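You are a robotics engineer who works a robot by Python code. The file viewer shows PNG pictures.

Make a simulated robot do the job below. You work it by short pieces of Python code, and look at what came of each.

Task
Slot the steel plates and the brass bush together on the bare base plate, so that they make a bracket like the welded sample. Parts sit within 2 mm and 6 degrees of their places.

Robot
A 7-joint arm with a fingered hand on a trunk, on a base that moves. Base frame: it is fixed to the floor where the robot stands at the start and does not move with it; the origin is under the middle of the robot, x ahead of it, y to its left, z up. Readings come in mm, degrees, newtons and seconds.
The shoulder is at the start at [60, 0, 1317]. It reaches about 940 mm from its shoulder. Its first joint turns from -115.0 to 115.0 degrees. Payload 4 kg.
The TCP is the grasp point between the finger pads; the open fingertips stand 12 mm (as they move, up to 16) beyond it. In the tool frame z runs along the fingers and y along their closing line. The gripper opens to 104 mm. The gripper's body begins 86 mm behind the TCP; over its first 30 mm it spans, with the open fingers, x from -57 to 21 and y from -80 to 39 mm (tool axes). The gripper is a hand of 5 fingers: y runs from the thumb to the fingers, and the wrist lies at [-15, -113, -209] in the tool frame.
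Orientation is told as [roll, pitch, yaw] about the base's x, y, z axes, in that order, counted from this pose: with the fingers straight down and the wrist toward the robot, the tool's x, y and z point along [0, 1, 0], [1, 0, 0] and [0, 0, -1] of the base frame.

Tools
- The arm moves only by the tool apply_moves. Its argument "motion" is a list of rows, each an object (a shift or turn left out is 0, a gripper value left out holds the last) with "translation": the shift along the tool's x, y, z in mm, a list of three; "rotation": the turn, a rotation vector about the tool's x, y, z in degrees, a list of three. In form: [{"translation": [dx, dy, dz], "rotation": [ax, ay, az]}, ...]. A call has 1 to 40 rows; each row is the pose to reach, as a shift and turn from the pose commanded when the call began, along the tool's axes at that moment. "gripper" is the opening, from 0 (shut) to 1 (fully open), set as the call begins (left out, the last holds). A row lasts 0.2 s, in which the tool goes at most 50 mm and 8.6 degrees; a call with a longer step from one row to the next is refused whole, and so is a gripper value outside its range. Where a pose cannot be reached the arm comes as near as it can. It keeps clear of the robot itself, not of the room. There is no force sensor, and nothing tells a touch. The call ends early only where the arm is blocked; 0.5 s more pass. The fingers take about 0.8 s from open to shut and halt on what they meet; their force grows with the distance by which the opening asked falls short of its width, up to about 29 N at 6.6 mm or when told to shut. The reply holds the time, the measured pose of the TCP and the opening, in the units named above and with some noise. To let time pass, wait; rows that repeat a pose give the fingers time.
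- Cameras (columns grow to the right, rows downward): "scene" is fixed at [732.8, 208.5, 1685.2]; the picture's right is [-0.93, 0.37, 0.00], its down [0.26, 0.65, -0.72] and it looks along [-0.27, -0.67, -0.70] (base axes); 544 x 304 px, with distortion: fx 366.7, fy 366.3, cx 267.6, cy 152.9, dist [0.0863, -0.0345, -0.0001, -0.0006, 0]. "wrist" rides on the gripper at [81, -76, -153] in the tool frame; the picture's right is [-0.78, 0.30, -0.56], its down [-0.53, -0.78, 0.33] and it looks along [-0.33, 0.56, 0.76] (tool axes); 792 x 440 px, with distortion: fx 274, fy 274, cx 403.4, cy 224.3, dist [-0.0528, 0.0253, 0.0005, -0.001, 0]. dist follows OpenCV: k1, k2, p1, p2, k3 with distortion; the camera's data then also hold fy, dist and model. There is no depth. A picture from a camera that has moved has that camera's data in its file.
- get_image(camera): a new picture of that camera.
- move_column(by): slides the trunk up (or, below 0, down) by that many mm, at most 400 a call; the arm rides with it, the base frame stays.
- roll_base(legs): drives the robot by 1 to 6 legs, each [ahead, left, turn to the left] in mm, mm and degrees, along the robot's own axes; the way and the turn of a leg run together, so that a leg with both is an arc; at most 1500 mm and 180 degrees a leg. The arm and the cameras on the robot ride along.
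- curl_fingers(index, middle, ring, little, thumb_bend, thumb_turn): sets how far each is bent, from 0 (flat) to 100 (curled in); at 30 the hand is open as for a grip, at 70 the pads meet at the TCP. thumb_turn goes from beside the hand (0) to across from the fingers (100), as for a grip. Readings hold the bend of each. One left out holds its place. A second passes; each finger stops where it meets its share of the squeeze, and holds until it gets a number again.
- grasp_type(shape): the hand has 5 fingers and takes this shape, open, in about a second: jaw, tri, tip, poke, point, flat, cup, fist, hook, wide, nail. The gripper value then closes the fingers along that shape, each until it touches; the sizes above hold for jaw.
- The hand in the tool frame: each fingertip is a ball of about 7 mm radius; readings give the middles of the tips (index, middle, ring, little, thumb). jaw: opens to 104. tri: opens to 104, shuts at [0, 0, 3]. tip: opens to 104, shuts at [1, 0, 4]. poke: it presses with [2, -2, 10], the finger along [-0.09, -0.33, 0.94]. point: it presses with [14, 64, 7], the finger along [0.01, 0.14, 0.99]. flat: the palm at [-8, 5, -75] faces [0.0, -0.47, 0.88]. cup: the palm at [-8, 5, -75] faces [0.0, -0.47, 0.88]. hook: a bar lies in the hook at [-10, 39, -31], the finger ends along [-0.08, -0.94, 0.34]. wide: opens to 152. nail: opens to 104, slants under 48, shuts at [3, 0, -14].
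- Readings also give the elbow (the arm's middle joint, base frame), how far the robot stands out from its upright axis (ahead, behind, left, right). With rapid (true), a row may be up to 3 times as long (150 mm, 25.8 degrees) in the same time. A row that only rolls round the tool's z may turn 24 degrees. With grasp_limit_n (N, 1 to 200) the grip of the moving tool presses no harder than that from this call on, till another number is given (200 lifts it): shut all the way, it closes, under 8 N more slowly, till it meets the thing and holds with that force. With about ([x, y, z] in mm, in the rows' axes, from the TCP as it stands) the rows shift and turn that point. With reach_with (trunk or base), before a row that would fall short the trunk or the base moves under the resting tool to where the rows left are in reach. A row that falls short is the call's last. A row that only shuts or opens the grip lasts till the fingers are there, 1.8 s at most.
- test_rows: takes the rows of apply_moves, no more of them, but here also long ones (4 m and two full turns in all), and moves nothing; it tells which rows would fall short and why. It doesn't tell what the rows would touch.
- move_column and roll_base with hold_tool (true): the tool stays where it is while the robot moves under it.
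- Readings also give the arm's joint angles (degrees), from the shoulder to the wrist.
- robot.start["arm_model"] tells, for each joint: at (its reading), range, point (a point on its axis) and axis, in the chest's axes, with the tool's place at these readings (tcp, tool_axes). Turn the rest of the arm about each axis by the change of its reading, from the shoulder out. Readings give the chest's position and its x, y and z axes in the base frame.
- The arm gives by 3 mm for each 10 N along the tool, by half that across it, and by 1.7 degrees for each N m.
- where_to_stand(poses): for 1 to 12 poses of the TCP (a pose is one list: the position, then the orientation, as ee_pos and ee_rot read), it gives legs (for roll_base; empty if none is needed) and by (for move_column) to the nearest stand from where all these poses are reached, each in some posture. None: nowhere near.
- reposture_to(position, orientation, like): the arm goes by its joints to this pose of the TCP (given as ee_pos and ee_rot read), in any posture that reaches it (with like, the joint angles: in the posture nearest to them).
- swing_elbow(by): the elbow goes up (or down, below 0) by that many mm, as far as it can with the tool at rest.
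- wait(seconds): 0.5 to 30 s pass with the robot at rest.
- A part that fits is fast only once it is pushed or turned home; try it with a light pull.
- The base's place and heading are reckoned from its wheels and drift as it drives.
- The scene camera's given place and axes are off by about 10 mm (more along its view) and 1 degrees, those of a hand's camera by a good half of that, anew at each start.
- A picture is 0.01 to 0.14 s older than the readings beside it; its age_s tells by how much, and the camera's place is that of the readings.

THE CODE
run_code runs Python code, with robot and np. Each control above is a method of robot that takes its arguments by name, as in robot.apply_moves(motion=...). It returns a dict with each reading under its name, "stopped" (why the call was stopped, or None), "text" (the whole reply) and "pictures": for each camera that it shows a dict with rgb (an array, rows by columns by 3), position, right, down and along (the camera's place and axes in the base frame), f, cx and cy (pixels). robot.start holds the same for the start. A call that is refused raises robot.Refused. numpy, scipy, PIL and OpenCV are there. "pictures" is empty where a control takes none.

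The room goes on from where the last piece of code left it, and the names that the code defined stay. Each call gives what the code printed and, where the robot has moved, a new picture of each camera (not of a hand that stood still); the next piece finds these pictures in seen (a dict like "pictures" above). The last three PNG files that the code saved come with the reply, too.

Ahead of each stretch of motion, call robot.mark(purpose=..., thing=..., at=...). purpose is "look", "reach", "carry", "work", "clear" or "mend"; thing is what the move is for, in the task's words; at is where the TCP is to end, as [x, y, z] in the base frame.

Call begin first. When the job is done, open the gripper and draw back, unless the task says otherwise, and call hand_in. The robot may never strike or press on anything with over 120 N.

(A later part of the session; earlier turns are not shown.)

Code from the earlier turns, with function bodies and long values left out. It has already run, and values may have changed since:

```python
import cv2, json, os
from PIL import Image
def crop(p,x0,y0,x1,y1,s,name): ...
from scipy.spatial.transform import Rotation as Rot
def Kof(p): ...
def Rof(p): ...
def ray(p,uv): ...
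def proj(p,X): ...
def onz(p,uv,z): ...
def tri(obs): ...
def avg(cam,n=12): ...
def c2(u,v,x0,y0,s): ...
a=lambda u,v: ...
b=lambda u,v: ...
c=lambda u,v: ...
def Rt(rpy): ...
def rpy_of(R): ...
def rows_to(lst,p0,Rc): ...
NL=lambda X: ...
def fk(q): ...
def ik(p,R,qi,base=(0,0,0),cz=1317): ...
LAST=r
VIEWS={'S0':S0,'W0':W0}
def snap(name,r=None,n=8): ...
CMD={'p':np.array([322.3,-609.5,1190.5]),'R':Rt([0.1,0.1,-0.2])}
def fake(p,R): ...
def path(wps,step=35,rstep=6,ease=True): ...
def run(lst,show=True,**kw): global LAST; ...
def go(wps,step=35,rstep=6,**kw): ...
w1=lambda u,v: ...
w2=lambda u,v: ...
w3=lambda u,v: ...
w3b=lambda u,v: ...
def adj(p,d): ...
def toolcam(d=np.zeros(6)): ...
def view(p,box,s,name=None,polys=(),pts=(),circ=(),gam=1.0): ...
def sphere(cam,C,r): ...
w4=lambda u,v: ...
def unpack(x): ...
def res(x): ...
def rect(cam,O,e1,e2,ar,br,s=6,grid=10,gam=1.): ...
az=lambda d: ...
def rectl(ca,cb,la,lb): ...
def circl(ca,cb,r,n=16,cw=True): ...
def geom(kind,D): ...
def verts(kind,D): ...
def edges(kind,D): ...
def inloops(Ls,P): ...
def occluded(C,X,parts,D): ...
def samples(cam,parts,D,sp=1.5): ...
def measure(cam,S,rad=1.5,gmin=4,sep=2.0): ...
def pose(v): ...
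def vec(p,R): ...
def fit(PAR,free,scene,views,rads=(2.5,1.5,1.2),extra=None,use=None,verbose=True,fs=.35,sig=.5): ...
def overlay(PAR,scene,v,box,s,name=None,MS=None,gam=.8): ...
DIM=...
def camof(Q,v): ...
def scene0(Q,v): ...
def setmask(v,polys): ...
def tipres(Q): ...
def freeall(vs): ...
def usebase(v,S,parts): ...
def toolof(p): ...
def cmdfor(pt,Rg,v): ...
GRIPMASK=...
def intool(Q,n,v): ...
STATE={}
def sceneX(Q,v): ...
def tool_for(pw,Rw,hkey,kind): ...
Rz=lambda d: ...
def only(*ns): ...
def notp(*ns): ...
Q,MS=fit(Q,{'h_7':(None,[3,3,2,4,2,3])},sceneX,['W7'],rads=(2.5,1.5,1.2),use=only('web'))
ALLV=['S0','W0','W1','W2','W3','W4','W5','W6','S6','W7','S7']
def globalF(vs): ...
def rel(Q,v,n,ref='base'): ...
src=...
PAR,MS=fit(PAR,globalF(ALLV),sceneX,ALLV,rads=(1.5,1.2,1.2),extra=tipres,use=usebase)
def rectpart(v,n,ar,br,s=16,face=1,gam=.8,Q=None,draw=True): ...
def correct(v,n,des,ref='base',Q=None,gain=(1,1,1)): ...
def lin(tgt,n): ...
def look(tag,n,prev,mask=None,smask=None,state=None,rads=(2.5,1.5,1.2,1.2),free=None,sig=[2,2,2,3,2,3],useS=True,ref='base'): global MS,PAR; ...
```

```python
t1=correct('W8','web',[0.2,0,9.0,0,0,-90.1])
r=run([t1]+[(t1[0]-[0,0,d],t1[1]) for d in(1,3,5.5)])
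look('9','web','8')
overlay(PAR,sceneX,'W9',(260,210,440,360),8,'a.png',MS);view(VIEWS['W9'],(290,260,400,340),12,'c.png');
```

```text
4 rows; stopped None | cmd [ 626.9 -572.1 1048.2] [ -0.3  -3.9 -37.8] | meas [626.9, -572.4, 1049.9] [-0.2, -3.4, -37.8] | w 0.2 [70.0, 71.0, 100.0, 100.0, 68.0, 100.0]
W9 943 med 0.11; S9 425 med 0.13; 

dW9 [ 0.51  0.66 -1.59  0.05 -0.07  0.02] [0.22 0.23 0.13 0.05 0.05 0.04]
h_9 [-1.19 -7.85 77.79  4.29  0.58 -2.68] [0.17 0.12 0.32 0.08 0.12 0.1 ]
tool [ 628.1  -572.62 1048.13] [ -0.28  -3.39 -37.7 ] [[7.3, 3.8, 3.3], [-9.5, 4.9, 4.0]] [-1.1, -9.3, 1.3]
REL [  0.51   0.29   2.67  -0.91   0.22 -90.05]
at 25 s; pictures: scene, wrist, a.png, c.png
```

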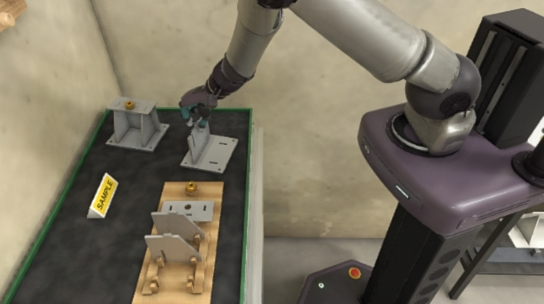

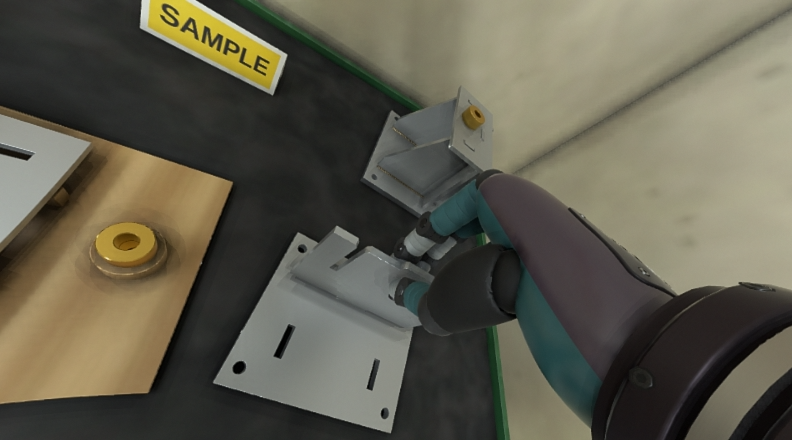

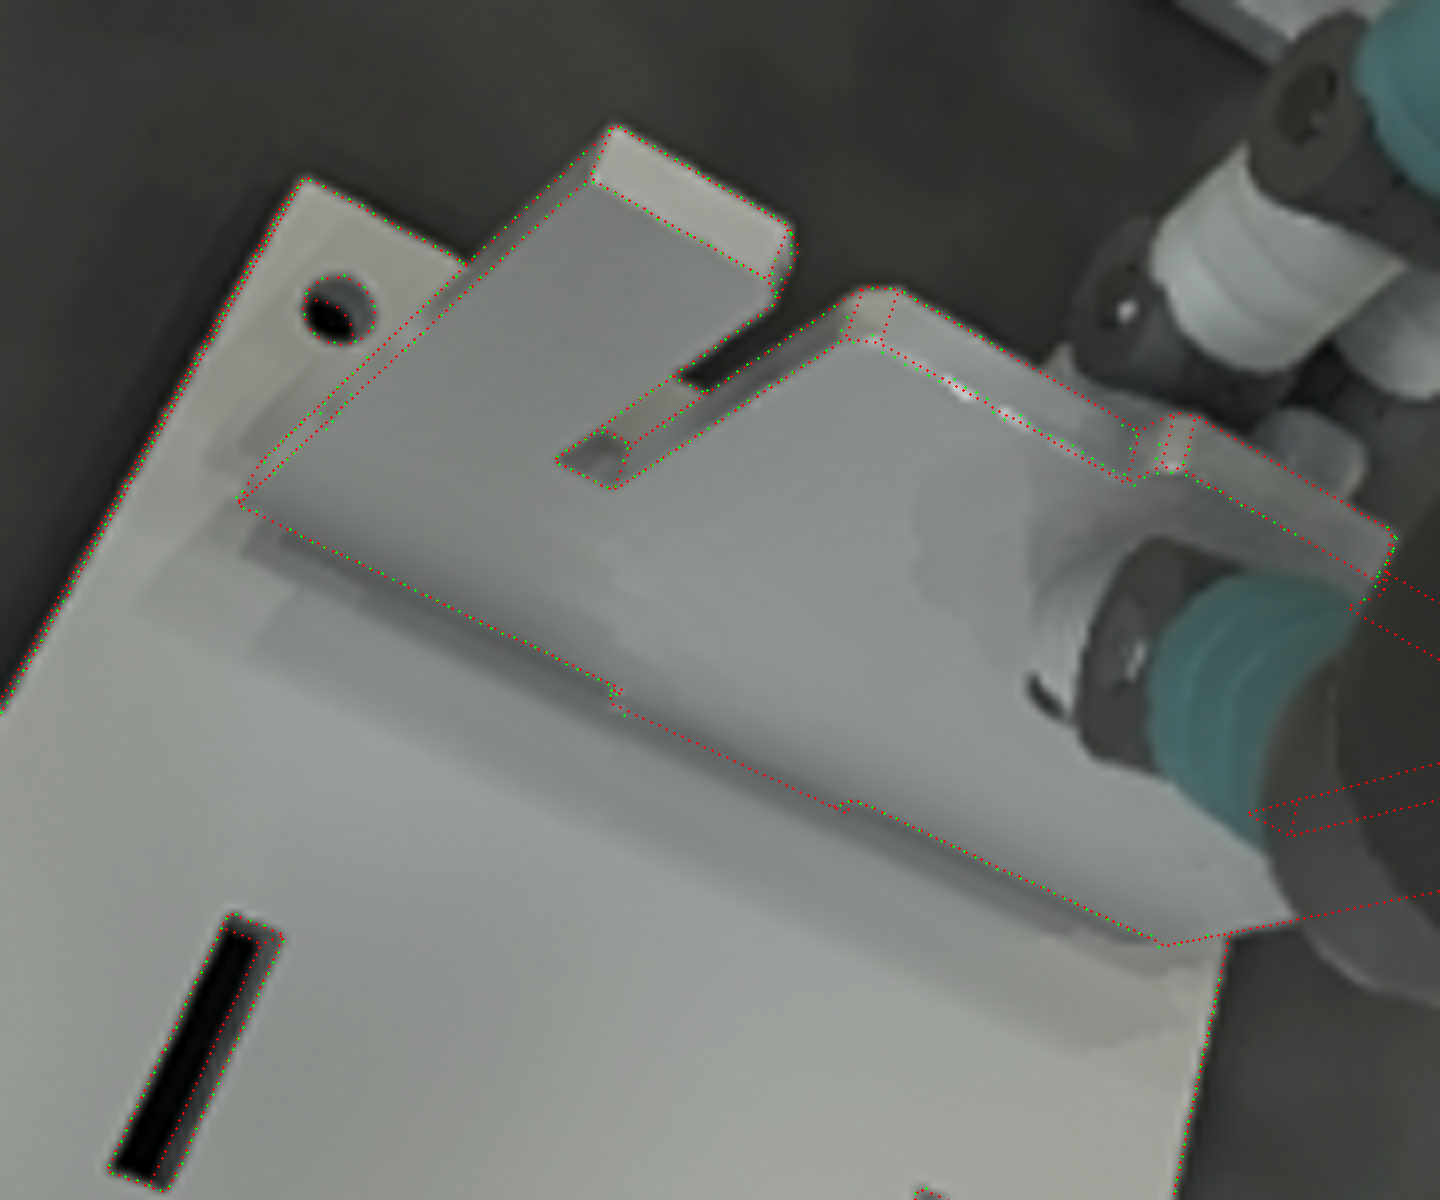

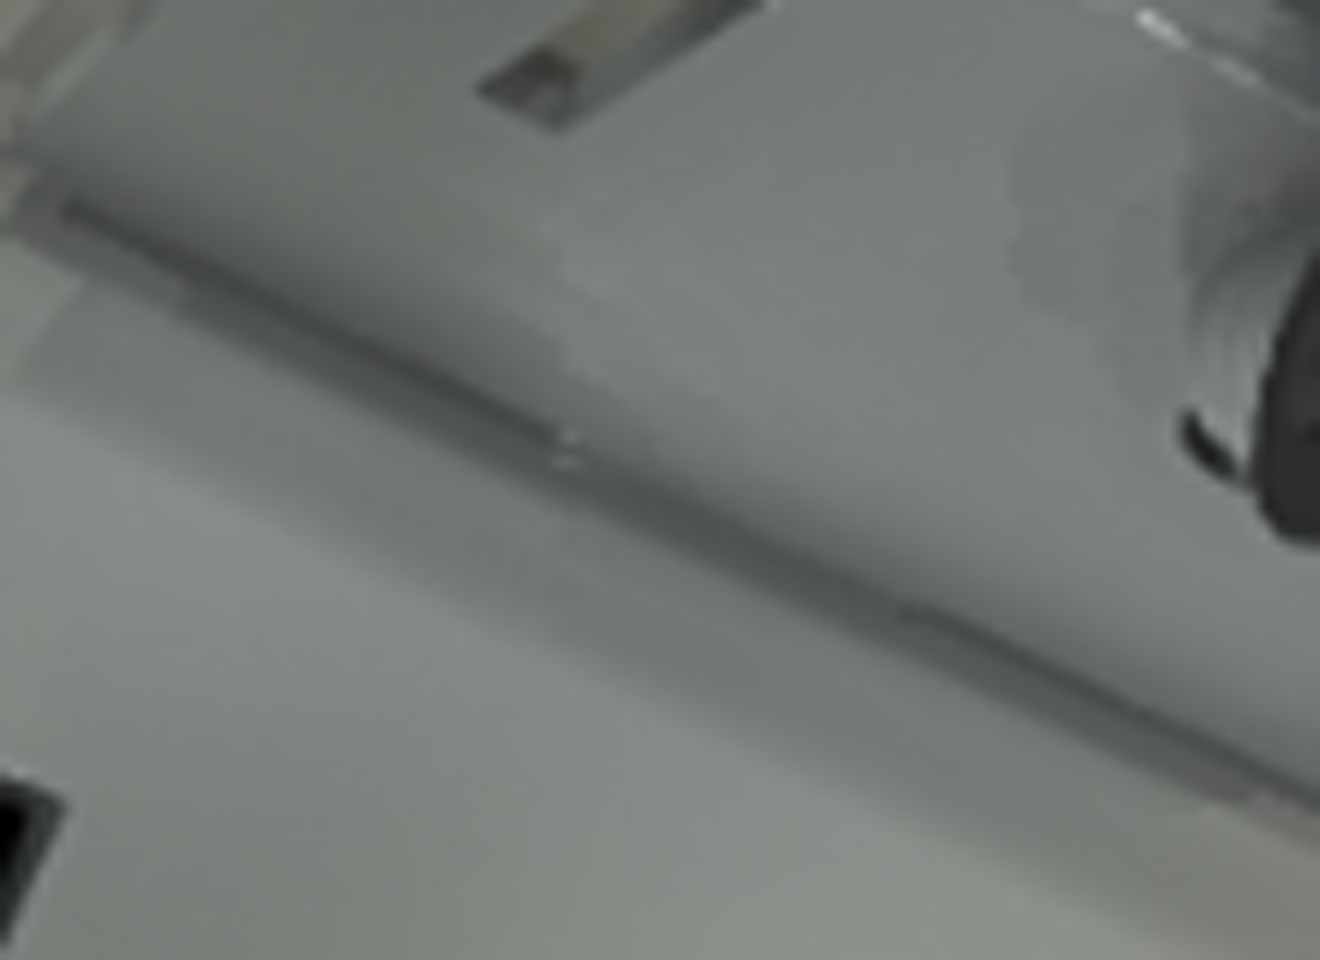

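```python
pb,Rb=pose(PAR['base']);U=Rb[:,0];V=Rb[:,1]
robot.mark(purpose='work',thing='steel plate with two slits (web)',at=[626,-571,1045])
r=run(lin((CMD['p']-1.6*U-[0,0,4.5],CMD['R']),3))
look('10','web','9')
overlay(PAR,sceneX,'W10',(260,210,440,360),8,'a.png',MS);
```

```text
3 rows; stopped None | cmd [ 625.6 -571.2 1043.7] [ -0.3  -3.9 -37.8] | meas [626.2, -571.5, 1047.0] [-0.3, -3.7, -37.7] | w 0.2 [70.0, 71.0, 100.0, 100.0, 68.0, 100.0]
W10 951 med 0.12; S10 431 med 0.13; 

dW10 [ 0.9   1.35 -0.94  0.01 -0.02 -0.03] [0.22 0.23 0.13 0.05 0.05 0.04]
h_10 [-1.36 -6.51 77.53  3.18  0.37 -2.56] [0.17 0.12 0.32 0.09 0.13 0.11]
tool [ 627.34 -570.6  1046.03] [ -0.21  -3.59 -37.7 ] [[7.3, 3.8, 3.3], [-9.5, 4.9, 4.0]] [-1.1, -9.3, 1.3]
REL [  0.15   0.19   0.48   0.39   0.   -90.18]
at 25 s; pictures: scene, wrist, a.png
```

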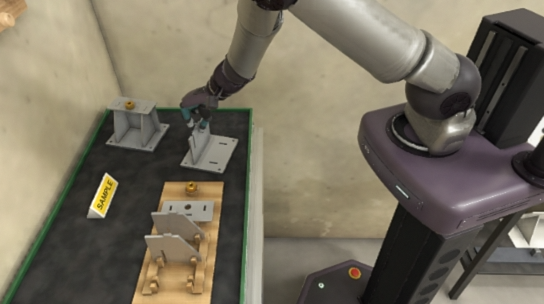

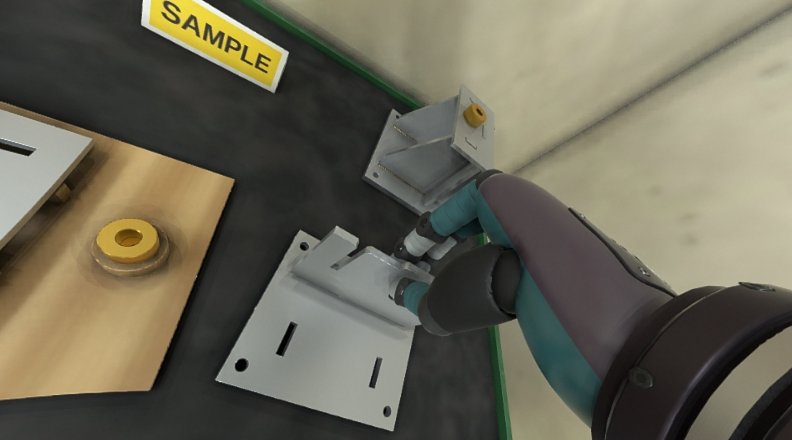

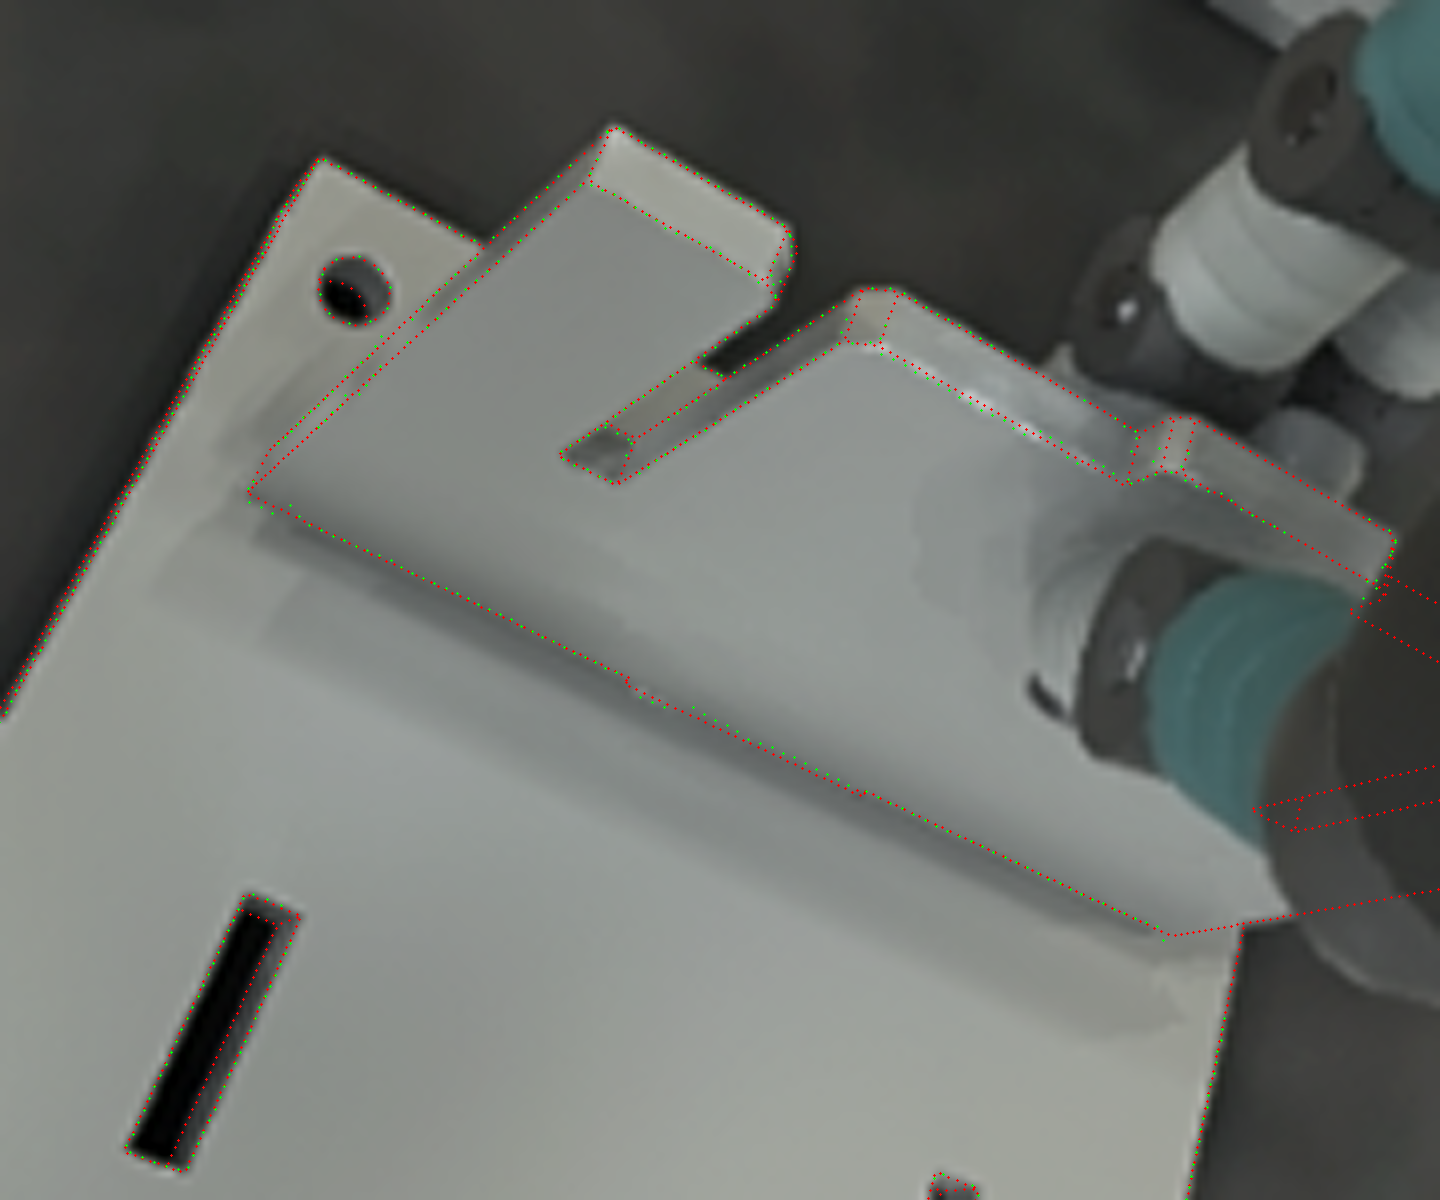

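```python
PAR['webP']=vec(*sceneX(PAR,'W10')[1]['web'][1])
robot.mark(purpose='clear',thing='steel plate with two slits (web)',at=[626,-571,1090])
p0=CMD['p'].copy();Rc=CMD['R']
r=run([(p0,Rc),(p0+[0,0,8],Rc),(p0+[0,0,25],Rc),(p0+[0,0,48],Rc)],gripper=0.36)
w,s=snap('11');STATE['11']={'web':'webP'};PAR['dW11']=np.zeros(6);VIEWS['W11']['mask']=VIEWS['W4']['mask']
PAR,MS=fit(PAR,{'dW11':(np.zeros(6),[.7,.7,.7,.1,.1,.1]),'webP':(None,[1,1,1,2,1,2])},sceneX,['W11'],rads=(2.5,1.5,1.2),use=usebase)
print(rel(PAR,'W11','web'));overlay(PAR,sceneX,'W11',(240,210,440,400),7,'a.png',MS);
```

```text
4 rows; stopped None | cmd [ 625.6 -571.2 1091.7] [ -0.3  -3.9 -37.8] | meas [624.3, -569.9, 1093.6] [-0.2, -3.6, -37.7] | w 38.3 [55.0, 55.0, 95.0, 96.0, 55.0, 100.0]
W11 1130 med 0.09; 

dW11 [ 1.39  0.85 -0.74 -0.02 -0.12 -0.08] [0.19 0.22 0.16 0.04 0.05 0.02]
webP [ 623.15 -571.5   969.13    1.07    0.4  -125.38] [0.35 0.47 0.9  0.13 0.36 0.17]
[  0.342  -0.431   0.694   1.068   0.403 -90.462]
at 28 s; pictures: scene, wrist, a.png
```

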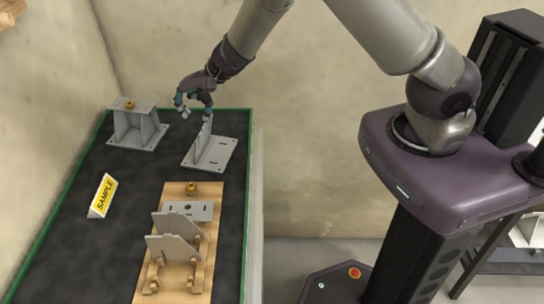

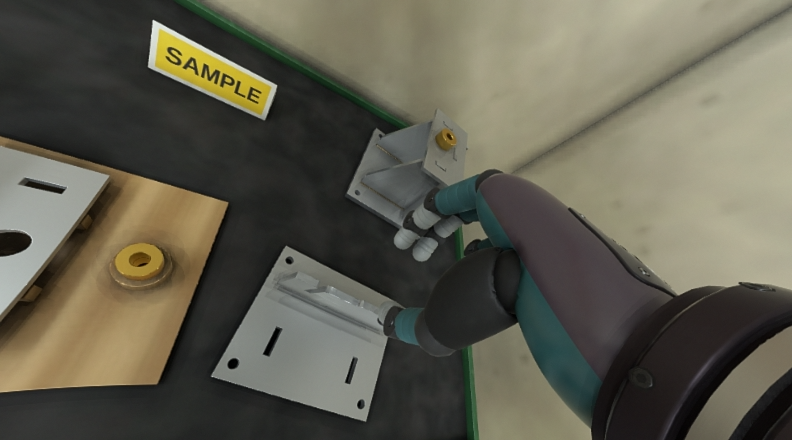

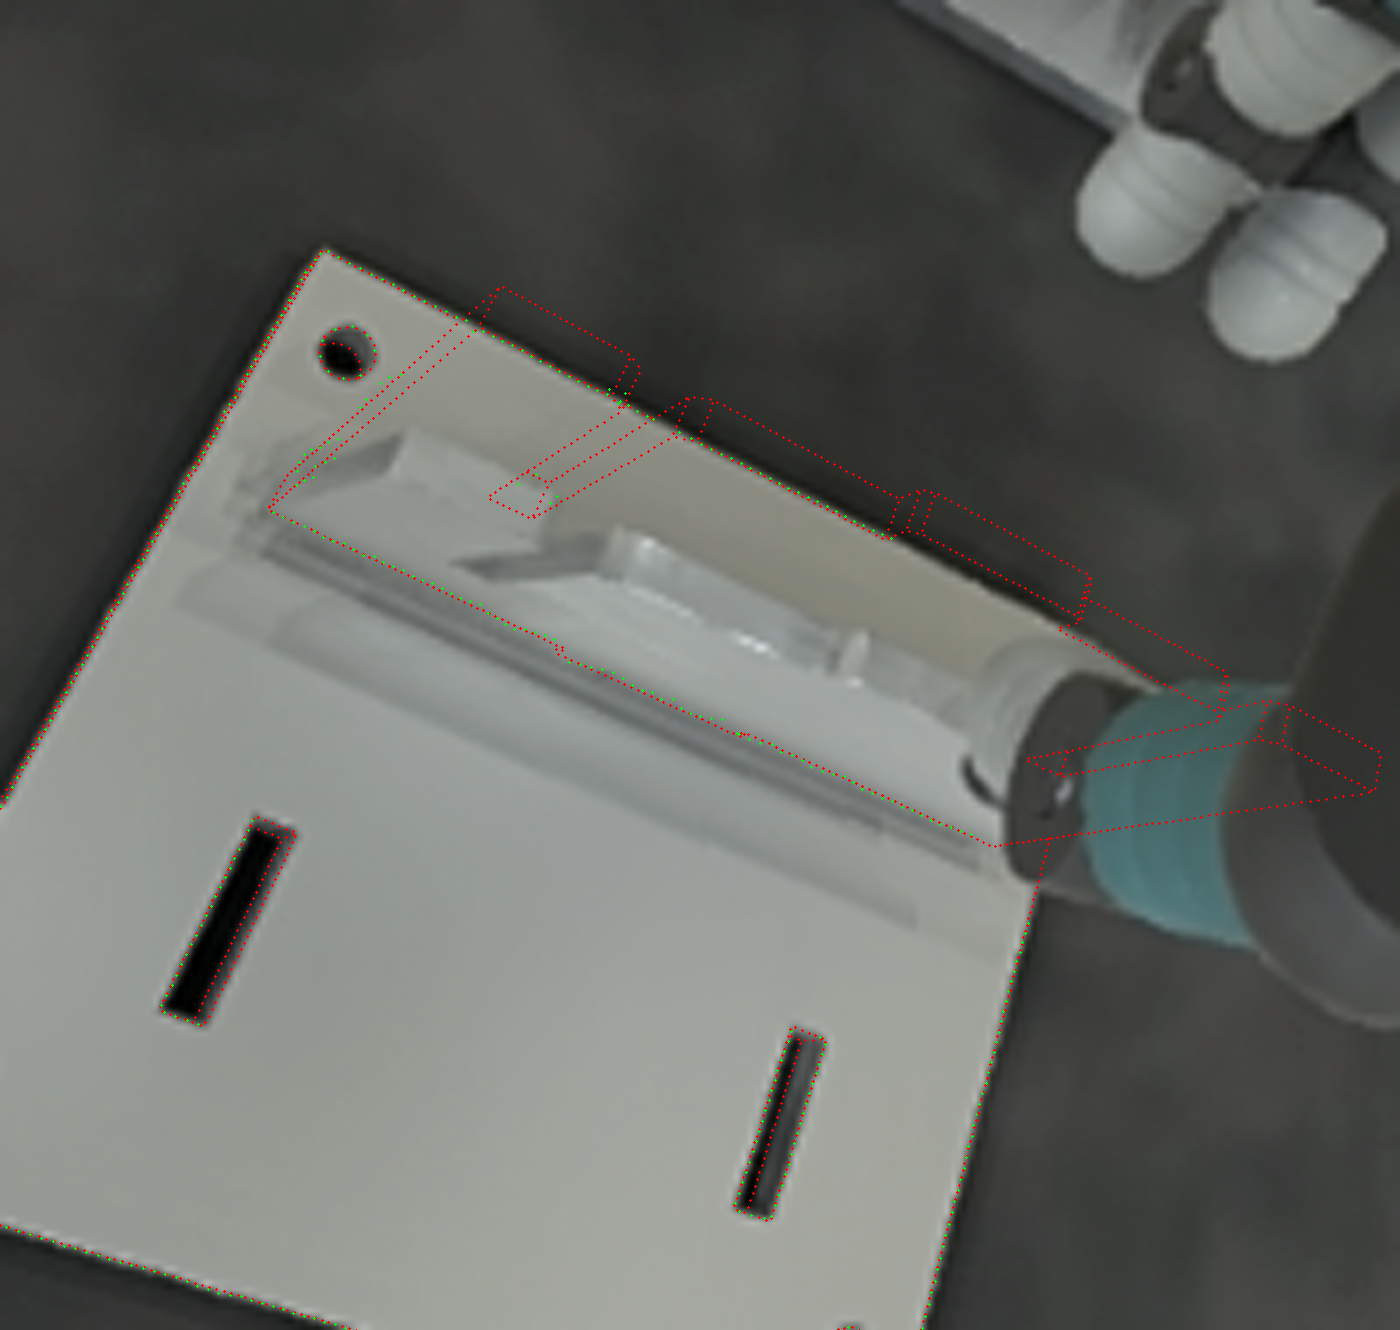

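```python
Q=dict(PAR);pb,Rb=pose(PAR['base'])
def inbase(d): 
    q,S_=pose(d);return vec(pb+Rb@q,Rb@S_)
setmask('S11',[[(165,70),(230,70),(214,110),(211,121),(203,121),(190,121),(172,104)]])
for tilt in(9,10,11,12,13):
    Q['webP']=inbase([-.4,0,.7,tilt,0,-90])
    Q2,MS=fit(Q,{'webP':(None,[1,1,1,2,1,2])},sceneX,['W11','S11'],rads=(2.5,1.5,1.2),use=only('web'),verbose=False);print(tilt,rel(Q2,'W11','web'),len(MS['W11']['r']),np.median(abs(MS['W11']['r'])))
    if tilt==11:Qb,MSb=Q2,MS
overlay(Qb,sceneX,'W11',(260,250,420,350),9,'a.png',MSb);overlay(Qb,sceneX,'S11',(160,90,260,190),10,'b.png',MSb);
```

```text
9 [ -0.169   0.423   0.411  10.709   0.19  -89.789] 200 0.1718959138393578
10 [ -0.185   0.457   0.441  10.702   0.208 -89.78 ] 200 0.18177952575382575
11 [ -0.178   0.439   0.446  10.711   0.199 -89.79 ] 201 0.1742835292209832
12 [  0.177  -0.284   0.646  11.042  -0.157 -90.126] 227 0.2837854750934656
13 [  0.481   0.53    0.675  14.111   0.23  -90.642] 129 0.2648197587469952
at 28 s; pictures: a.png, b.png
```

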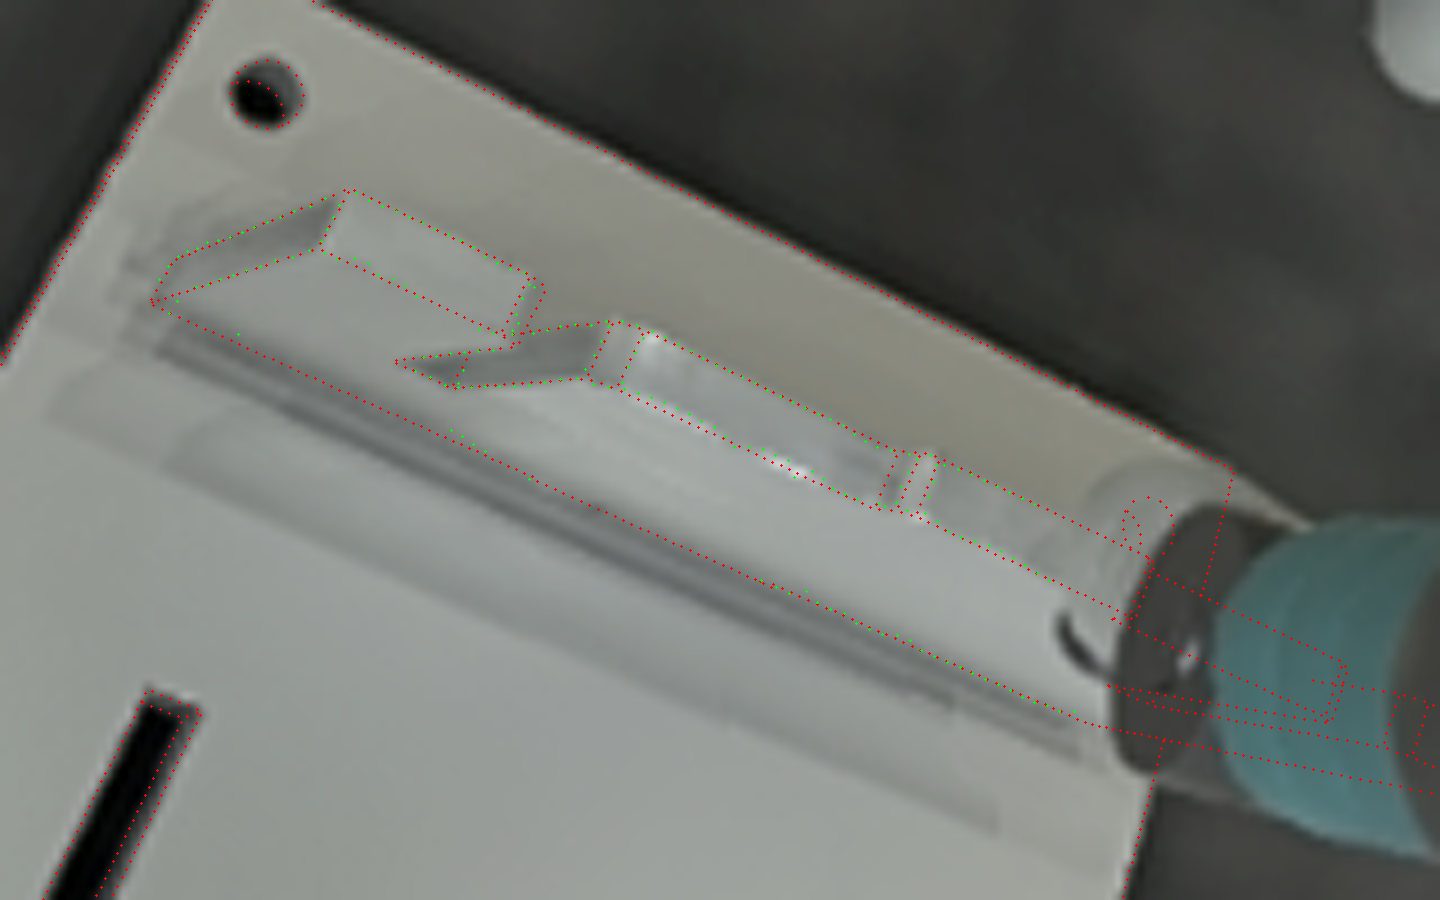

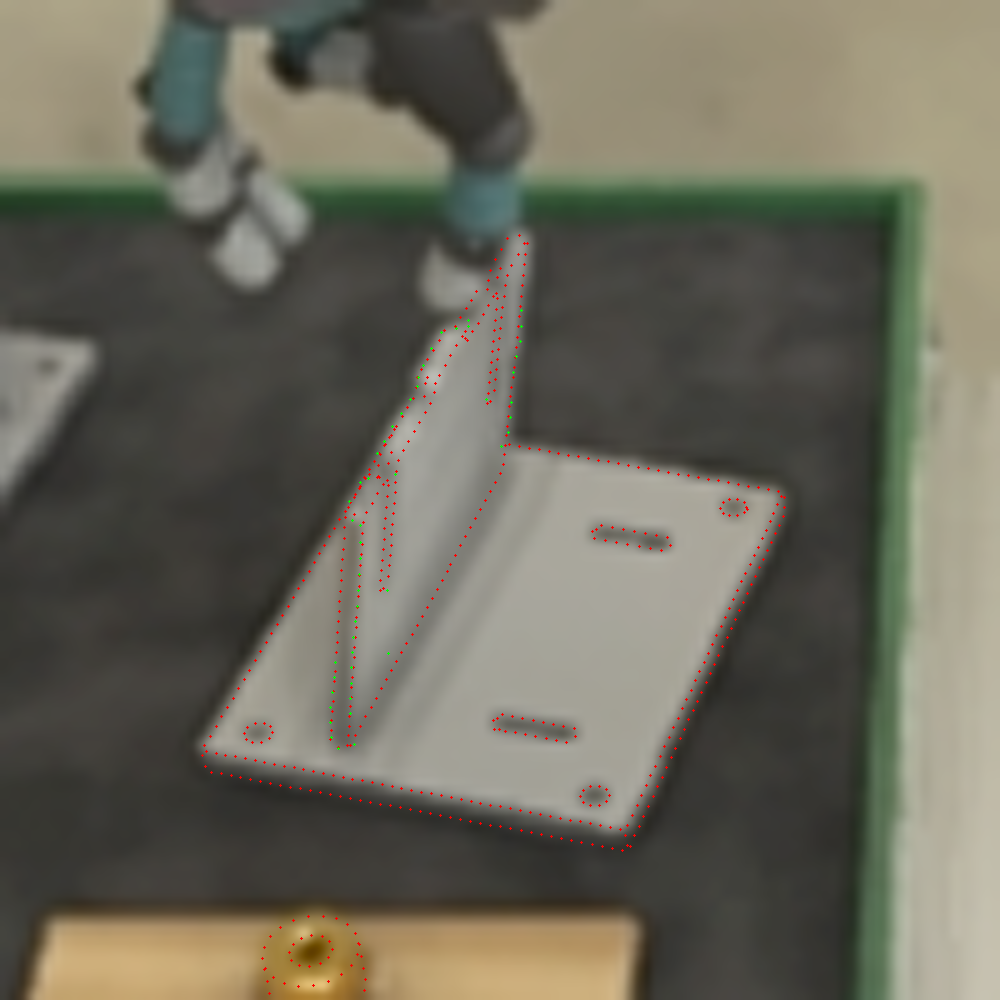

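```python
PAR['webL']=Qb['webP'];STATE['11']={'web':'webL'};PAR['webP']=inbase([0,0,0,0,0,-90])
def true_tool(v): return toolof(adj(VIEWS[v],PAR.get('d'+v,np.zeros(6))))
def cmdfor(pt,Rg,v):
    p,R=true_tool(v);return CMD['p']+(np.array(pt)-p),(Rg@R.T)@CMD['R']
print(true_tool('W11')[0]-CMD['p'],rpy_of(true_tool('W11')[1])-rpy_of(CMD['R']))
pe,Re=cmdfor(pb+.6*U+[0,0,82],Rt([0,0,PAR['base'][5]]),'W11')
robot.mark(purpose='mend',thing='steel plate with two slits (web)',at=pe.tolist())
r=go([(pe-13*U+[0,0,28],Re),(pe-14.5*U,Re)],step=14,gripper=0.26)
r=run([(pe-d*U,Re) for d in(14.5,12,8.5,5.5,3,1.3,.3,0)],gripper=0.085)
w,s=snap('12');STATE['12']={'web':'webP'};PAR['dW12']=PAR['dW11'].copy();setmask('W12',GRIPMASK);VIEWS['S12']['mask']=VIEWS['S8']['mask']
PAR,MS=fit(PAR,{'dW12':(None,[.7,.7,.7,.1,.1,.1]),'webP':(None,[1,1,1,2,1,2])},sceneX,['W12','S12'],rads=(3,2,1.5,1.2),use=usebase)
print(rel(PAR,'W12','web'),intool(PAR,'webP','W12'),r['fingertips']);overlay(PAR,sceneX,'W12',(260,210,440,360),8,'a.png',MS);overlay(PAR,sceneX,'S12',(160,90,260,190),10,'b.png',MS);
```

```text
[-0.689  0.362  1.271] [0.185 0.453 0.088]
5 rows; stopped None | cmd [ 612.4 -563.4 1049.2] [ -0.2  -0.5 -35. ] | meas [612.5, -561.5, 1052.9] [-0.3, -0.7, -35.0] | w 26.2 [60.0, 60.0, 95.0, 96.0, 60.0, 100.0]
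8 rows; stopped None | cmd [ 624.3 -571.7 1049.2] [ -0.2  -0.5 -35. ] | meas [624.0, -571.1, 1050.1] [-0.3, -0.7, -35.0] | w 6.6 [66.0, 67.0, 95.0, 96.0, 67.0, 100.0]
W12 1392 med 0.10; S12 424 med 0.13; 

dW12 [ 0.45  1.57 -1.17  0.05 -0.21  0.  ] [0.15 0.16 0.12 0.03 0.04 0.02]
webP [ 623.3  -570.78  968.96   -0.39    0.1  -124.97] [0.16 0.21 0.4  0.12 0.15 0.13]
[  0.056   0.25    0.529  -0.392   0.101 -90.056] (array([ 0.416, -1.038, 81.314]), array([[-1.   , -0.002, -0.003],
       [-0.002,  1.   ,  0.014],
       [ 0.003,  0.014, -1.   ]])) [[8.8, 10.8, 3.6], [-9.2, 11.1, 4.2], [-25.3, -6.8, -54.9], [-35.8, -7.9, -62.0], [-1.0, -13.1, 3.7]]
at 32 s; pictures: scene, wrist, a.png, b.png
```

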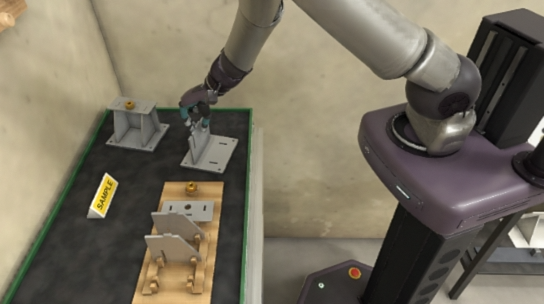

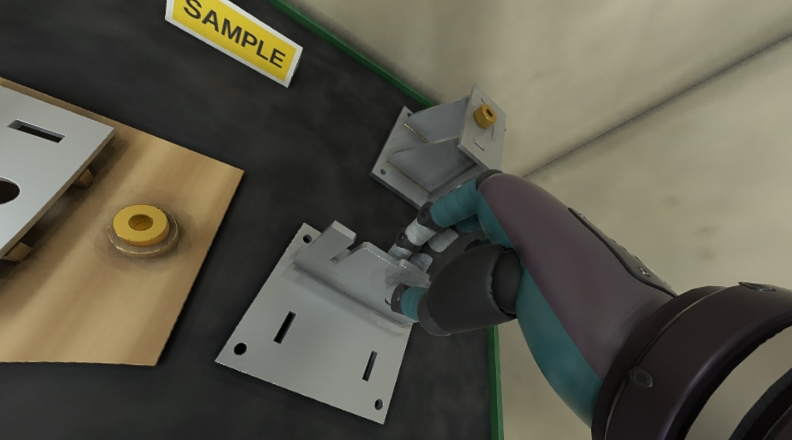

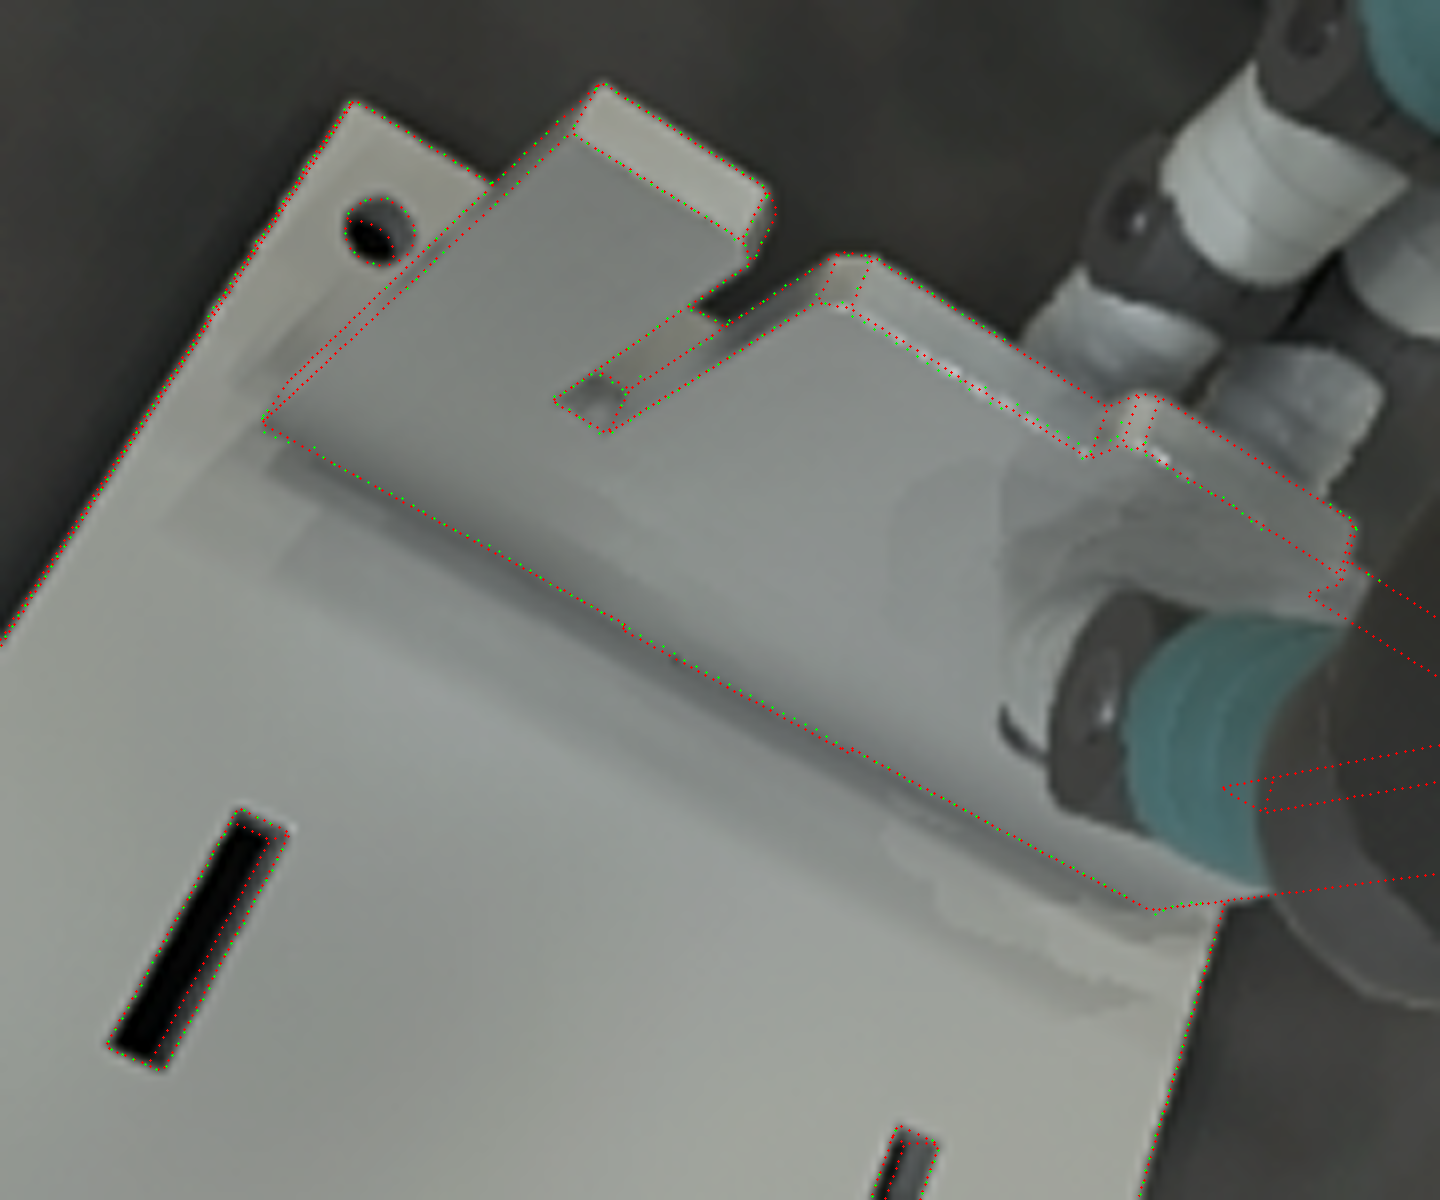

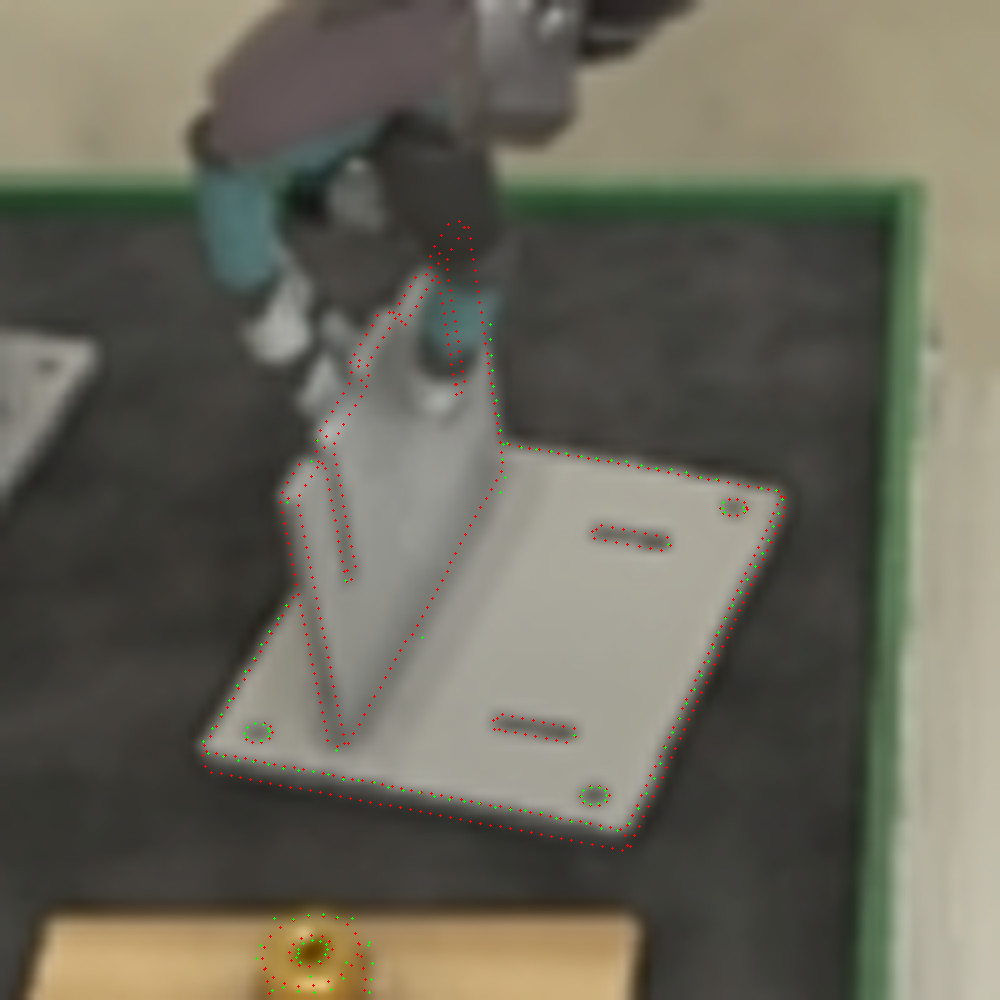

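```python
robot.mark(purpose='clear',thing='steel plate with two slits (web)',at=[624,-571,1092])
p0=CMD['p'].copy();Rc=CMD['R']
r=run([(p0,Rc),(p0+[0,0,6],Rc),(p0+[0,0,20],Rc),(p0+[0,0,42],Rc)],gripper=0.36)
w,s=snap('13');STATE['13']={'web':'webP'};PAR['dW13']=PAR['dW12'].copy();VIEWS['W13']['mask']=VIEWS['W4']['mask'];VIEWS['S13']['mask']=VIEWS['S11']['mask']
PAR,MS=fit(PAR,{'dW13':(None,[.7,.7,.7,.1,.1,.1]),'webP':(None,[1,1,1,2,1,2])},sceneX,['W13','S13'],rads=(2.5,1.5,1.2),use=usebase)
print(rel(PAR,'W13','web'));overlay(PAR,sceneX,'W13',(240,210,440,400),7,'a.png',MS);
```

```text
4 rows; stopped None | cmd [ 624.3 -571.7 1091.2] [ -0.2  -0.5 -35. ] | meas [623.5, -572.3, 1091.5] [-0.3, -0.7, -35.0] | w 34.4 [55.0, 56.0, 95.0, 96.0, 57.0, 100.0]
W13 1271 med 0.08; S13 426 med 0.13; 

dW13 [ 0.29  1.24 -1.4   0.08 -0.22 -0.14] [0.21 0.21 0.16 0.04 0.05 0.02]
webP [ 623.15 -570.84  968.88   -0.02    0.12 -124.89] [0.22 0.35 0.67 0.11 0.23 0.11]
[ -0.03    0.105   0.447  -0.02    0.12  -89.972]
at 34 s; pictures: scene, wrist, a.png
```

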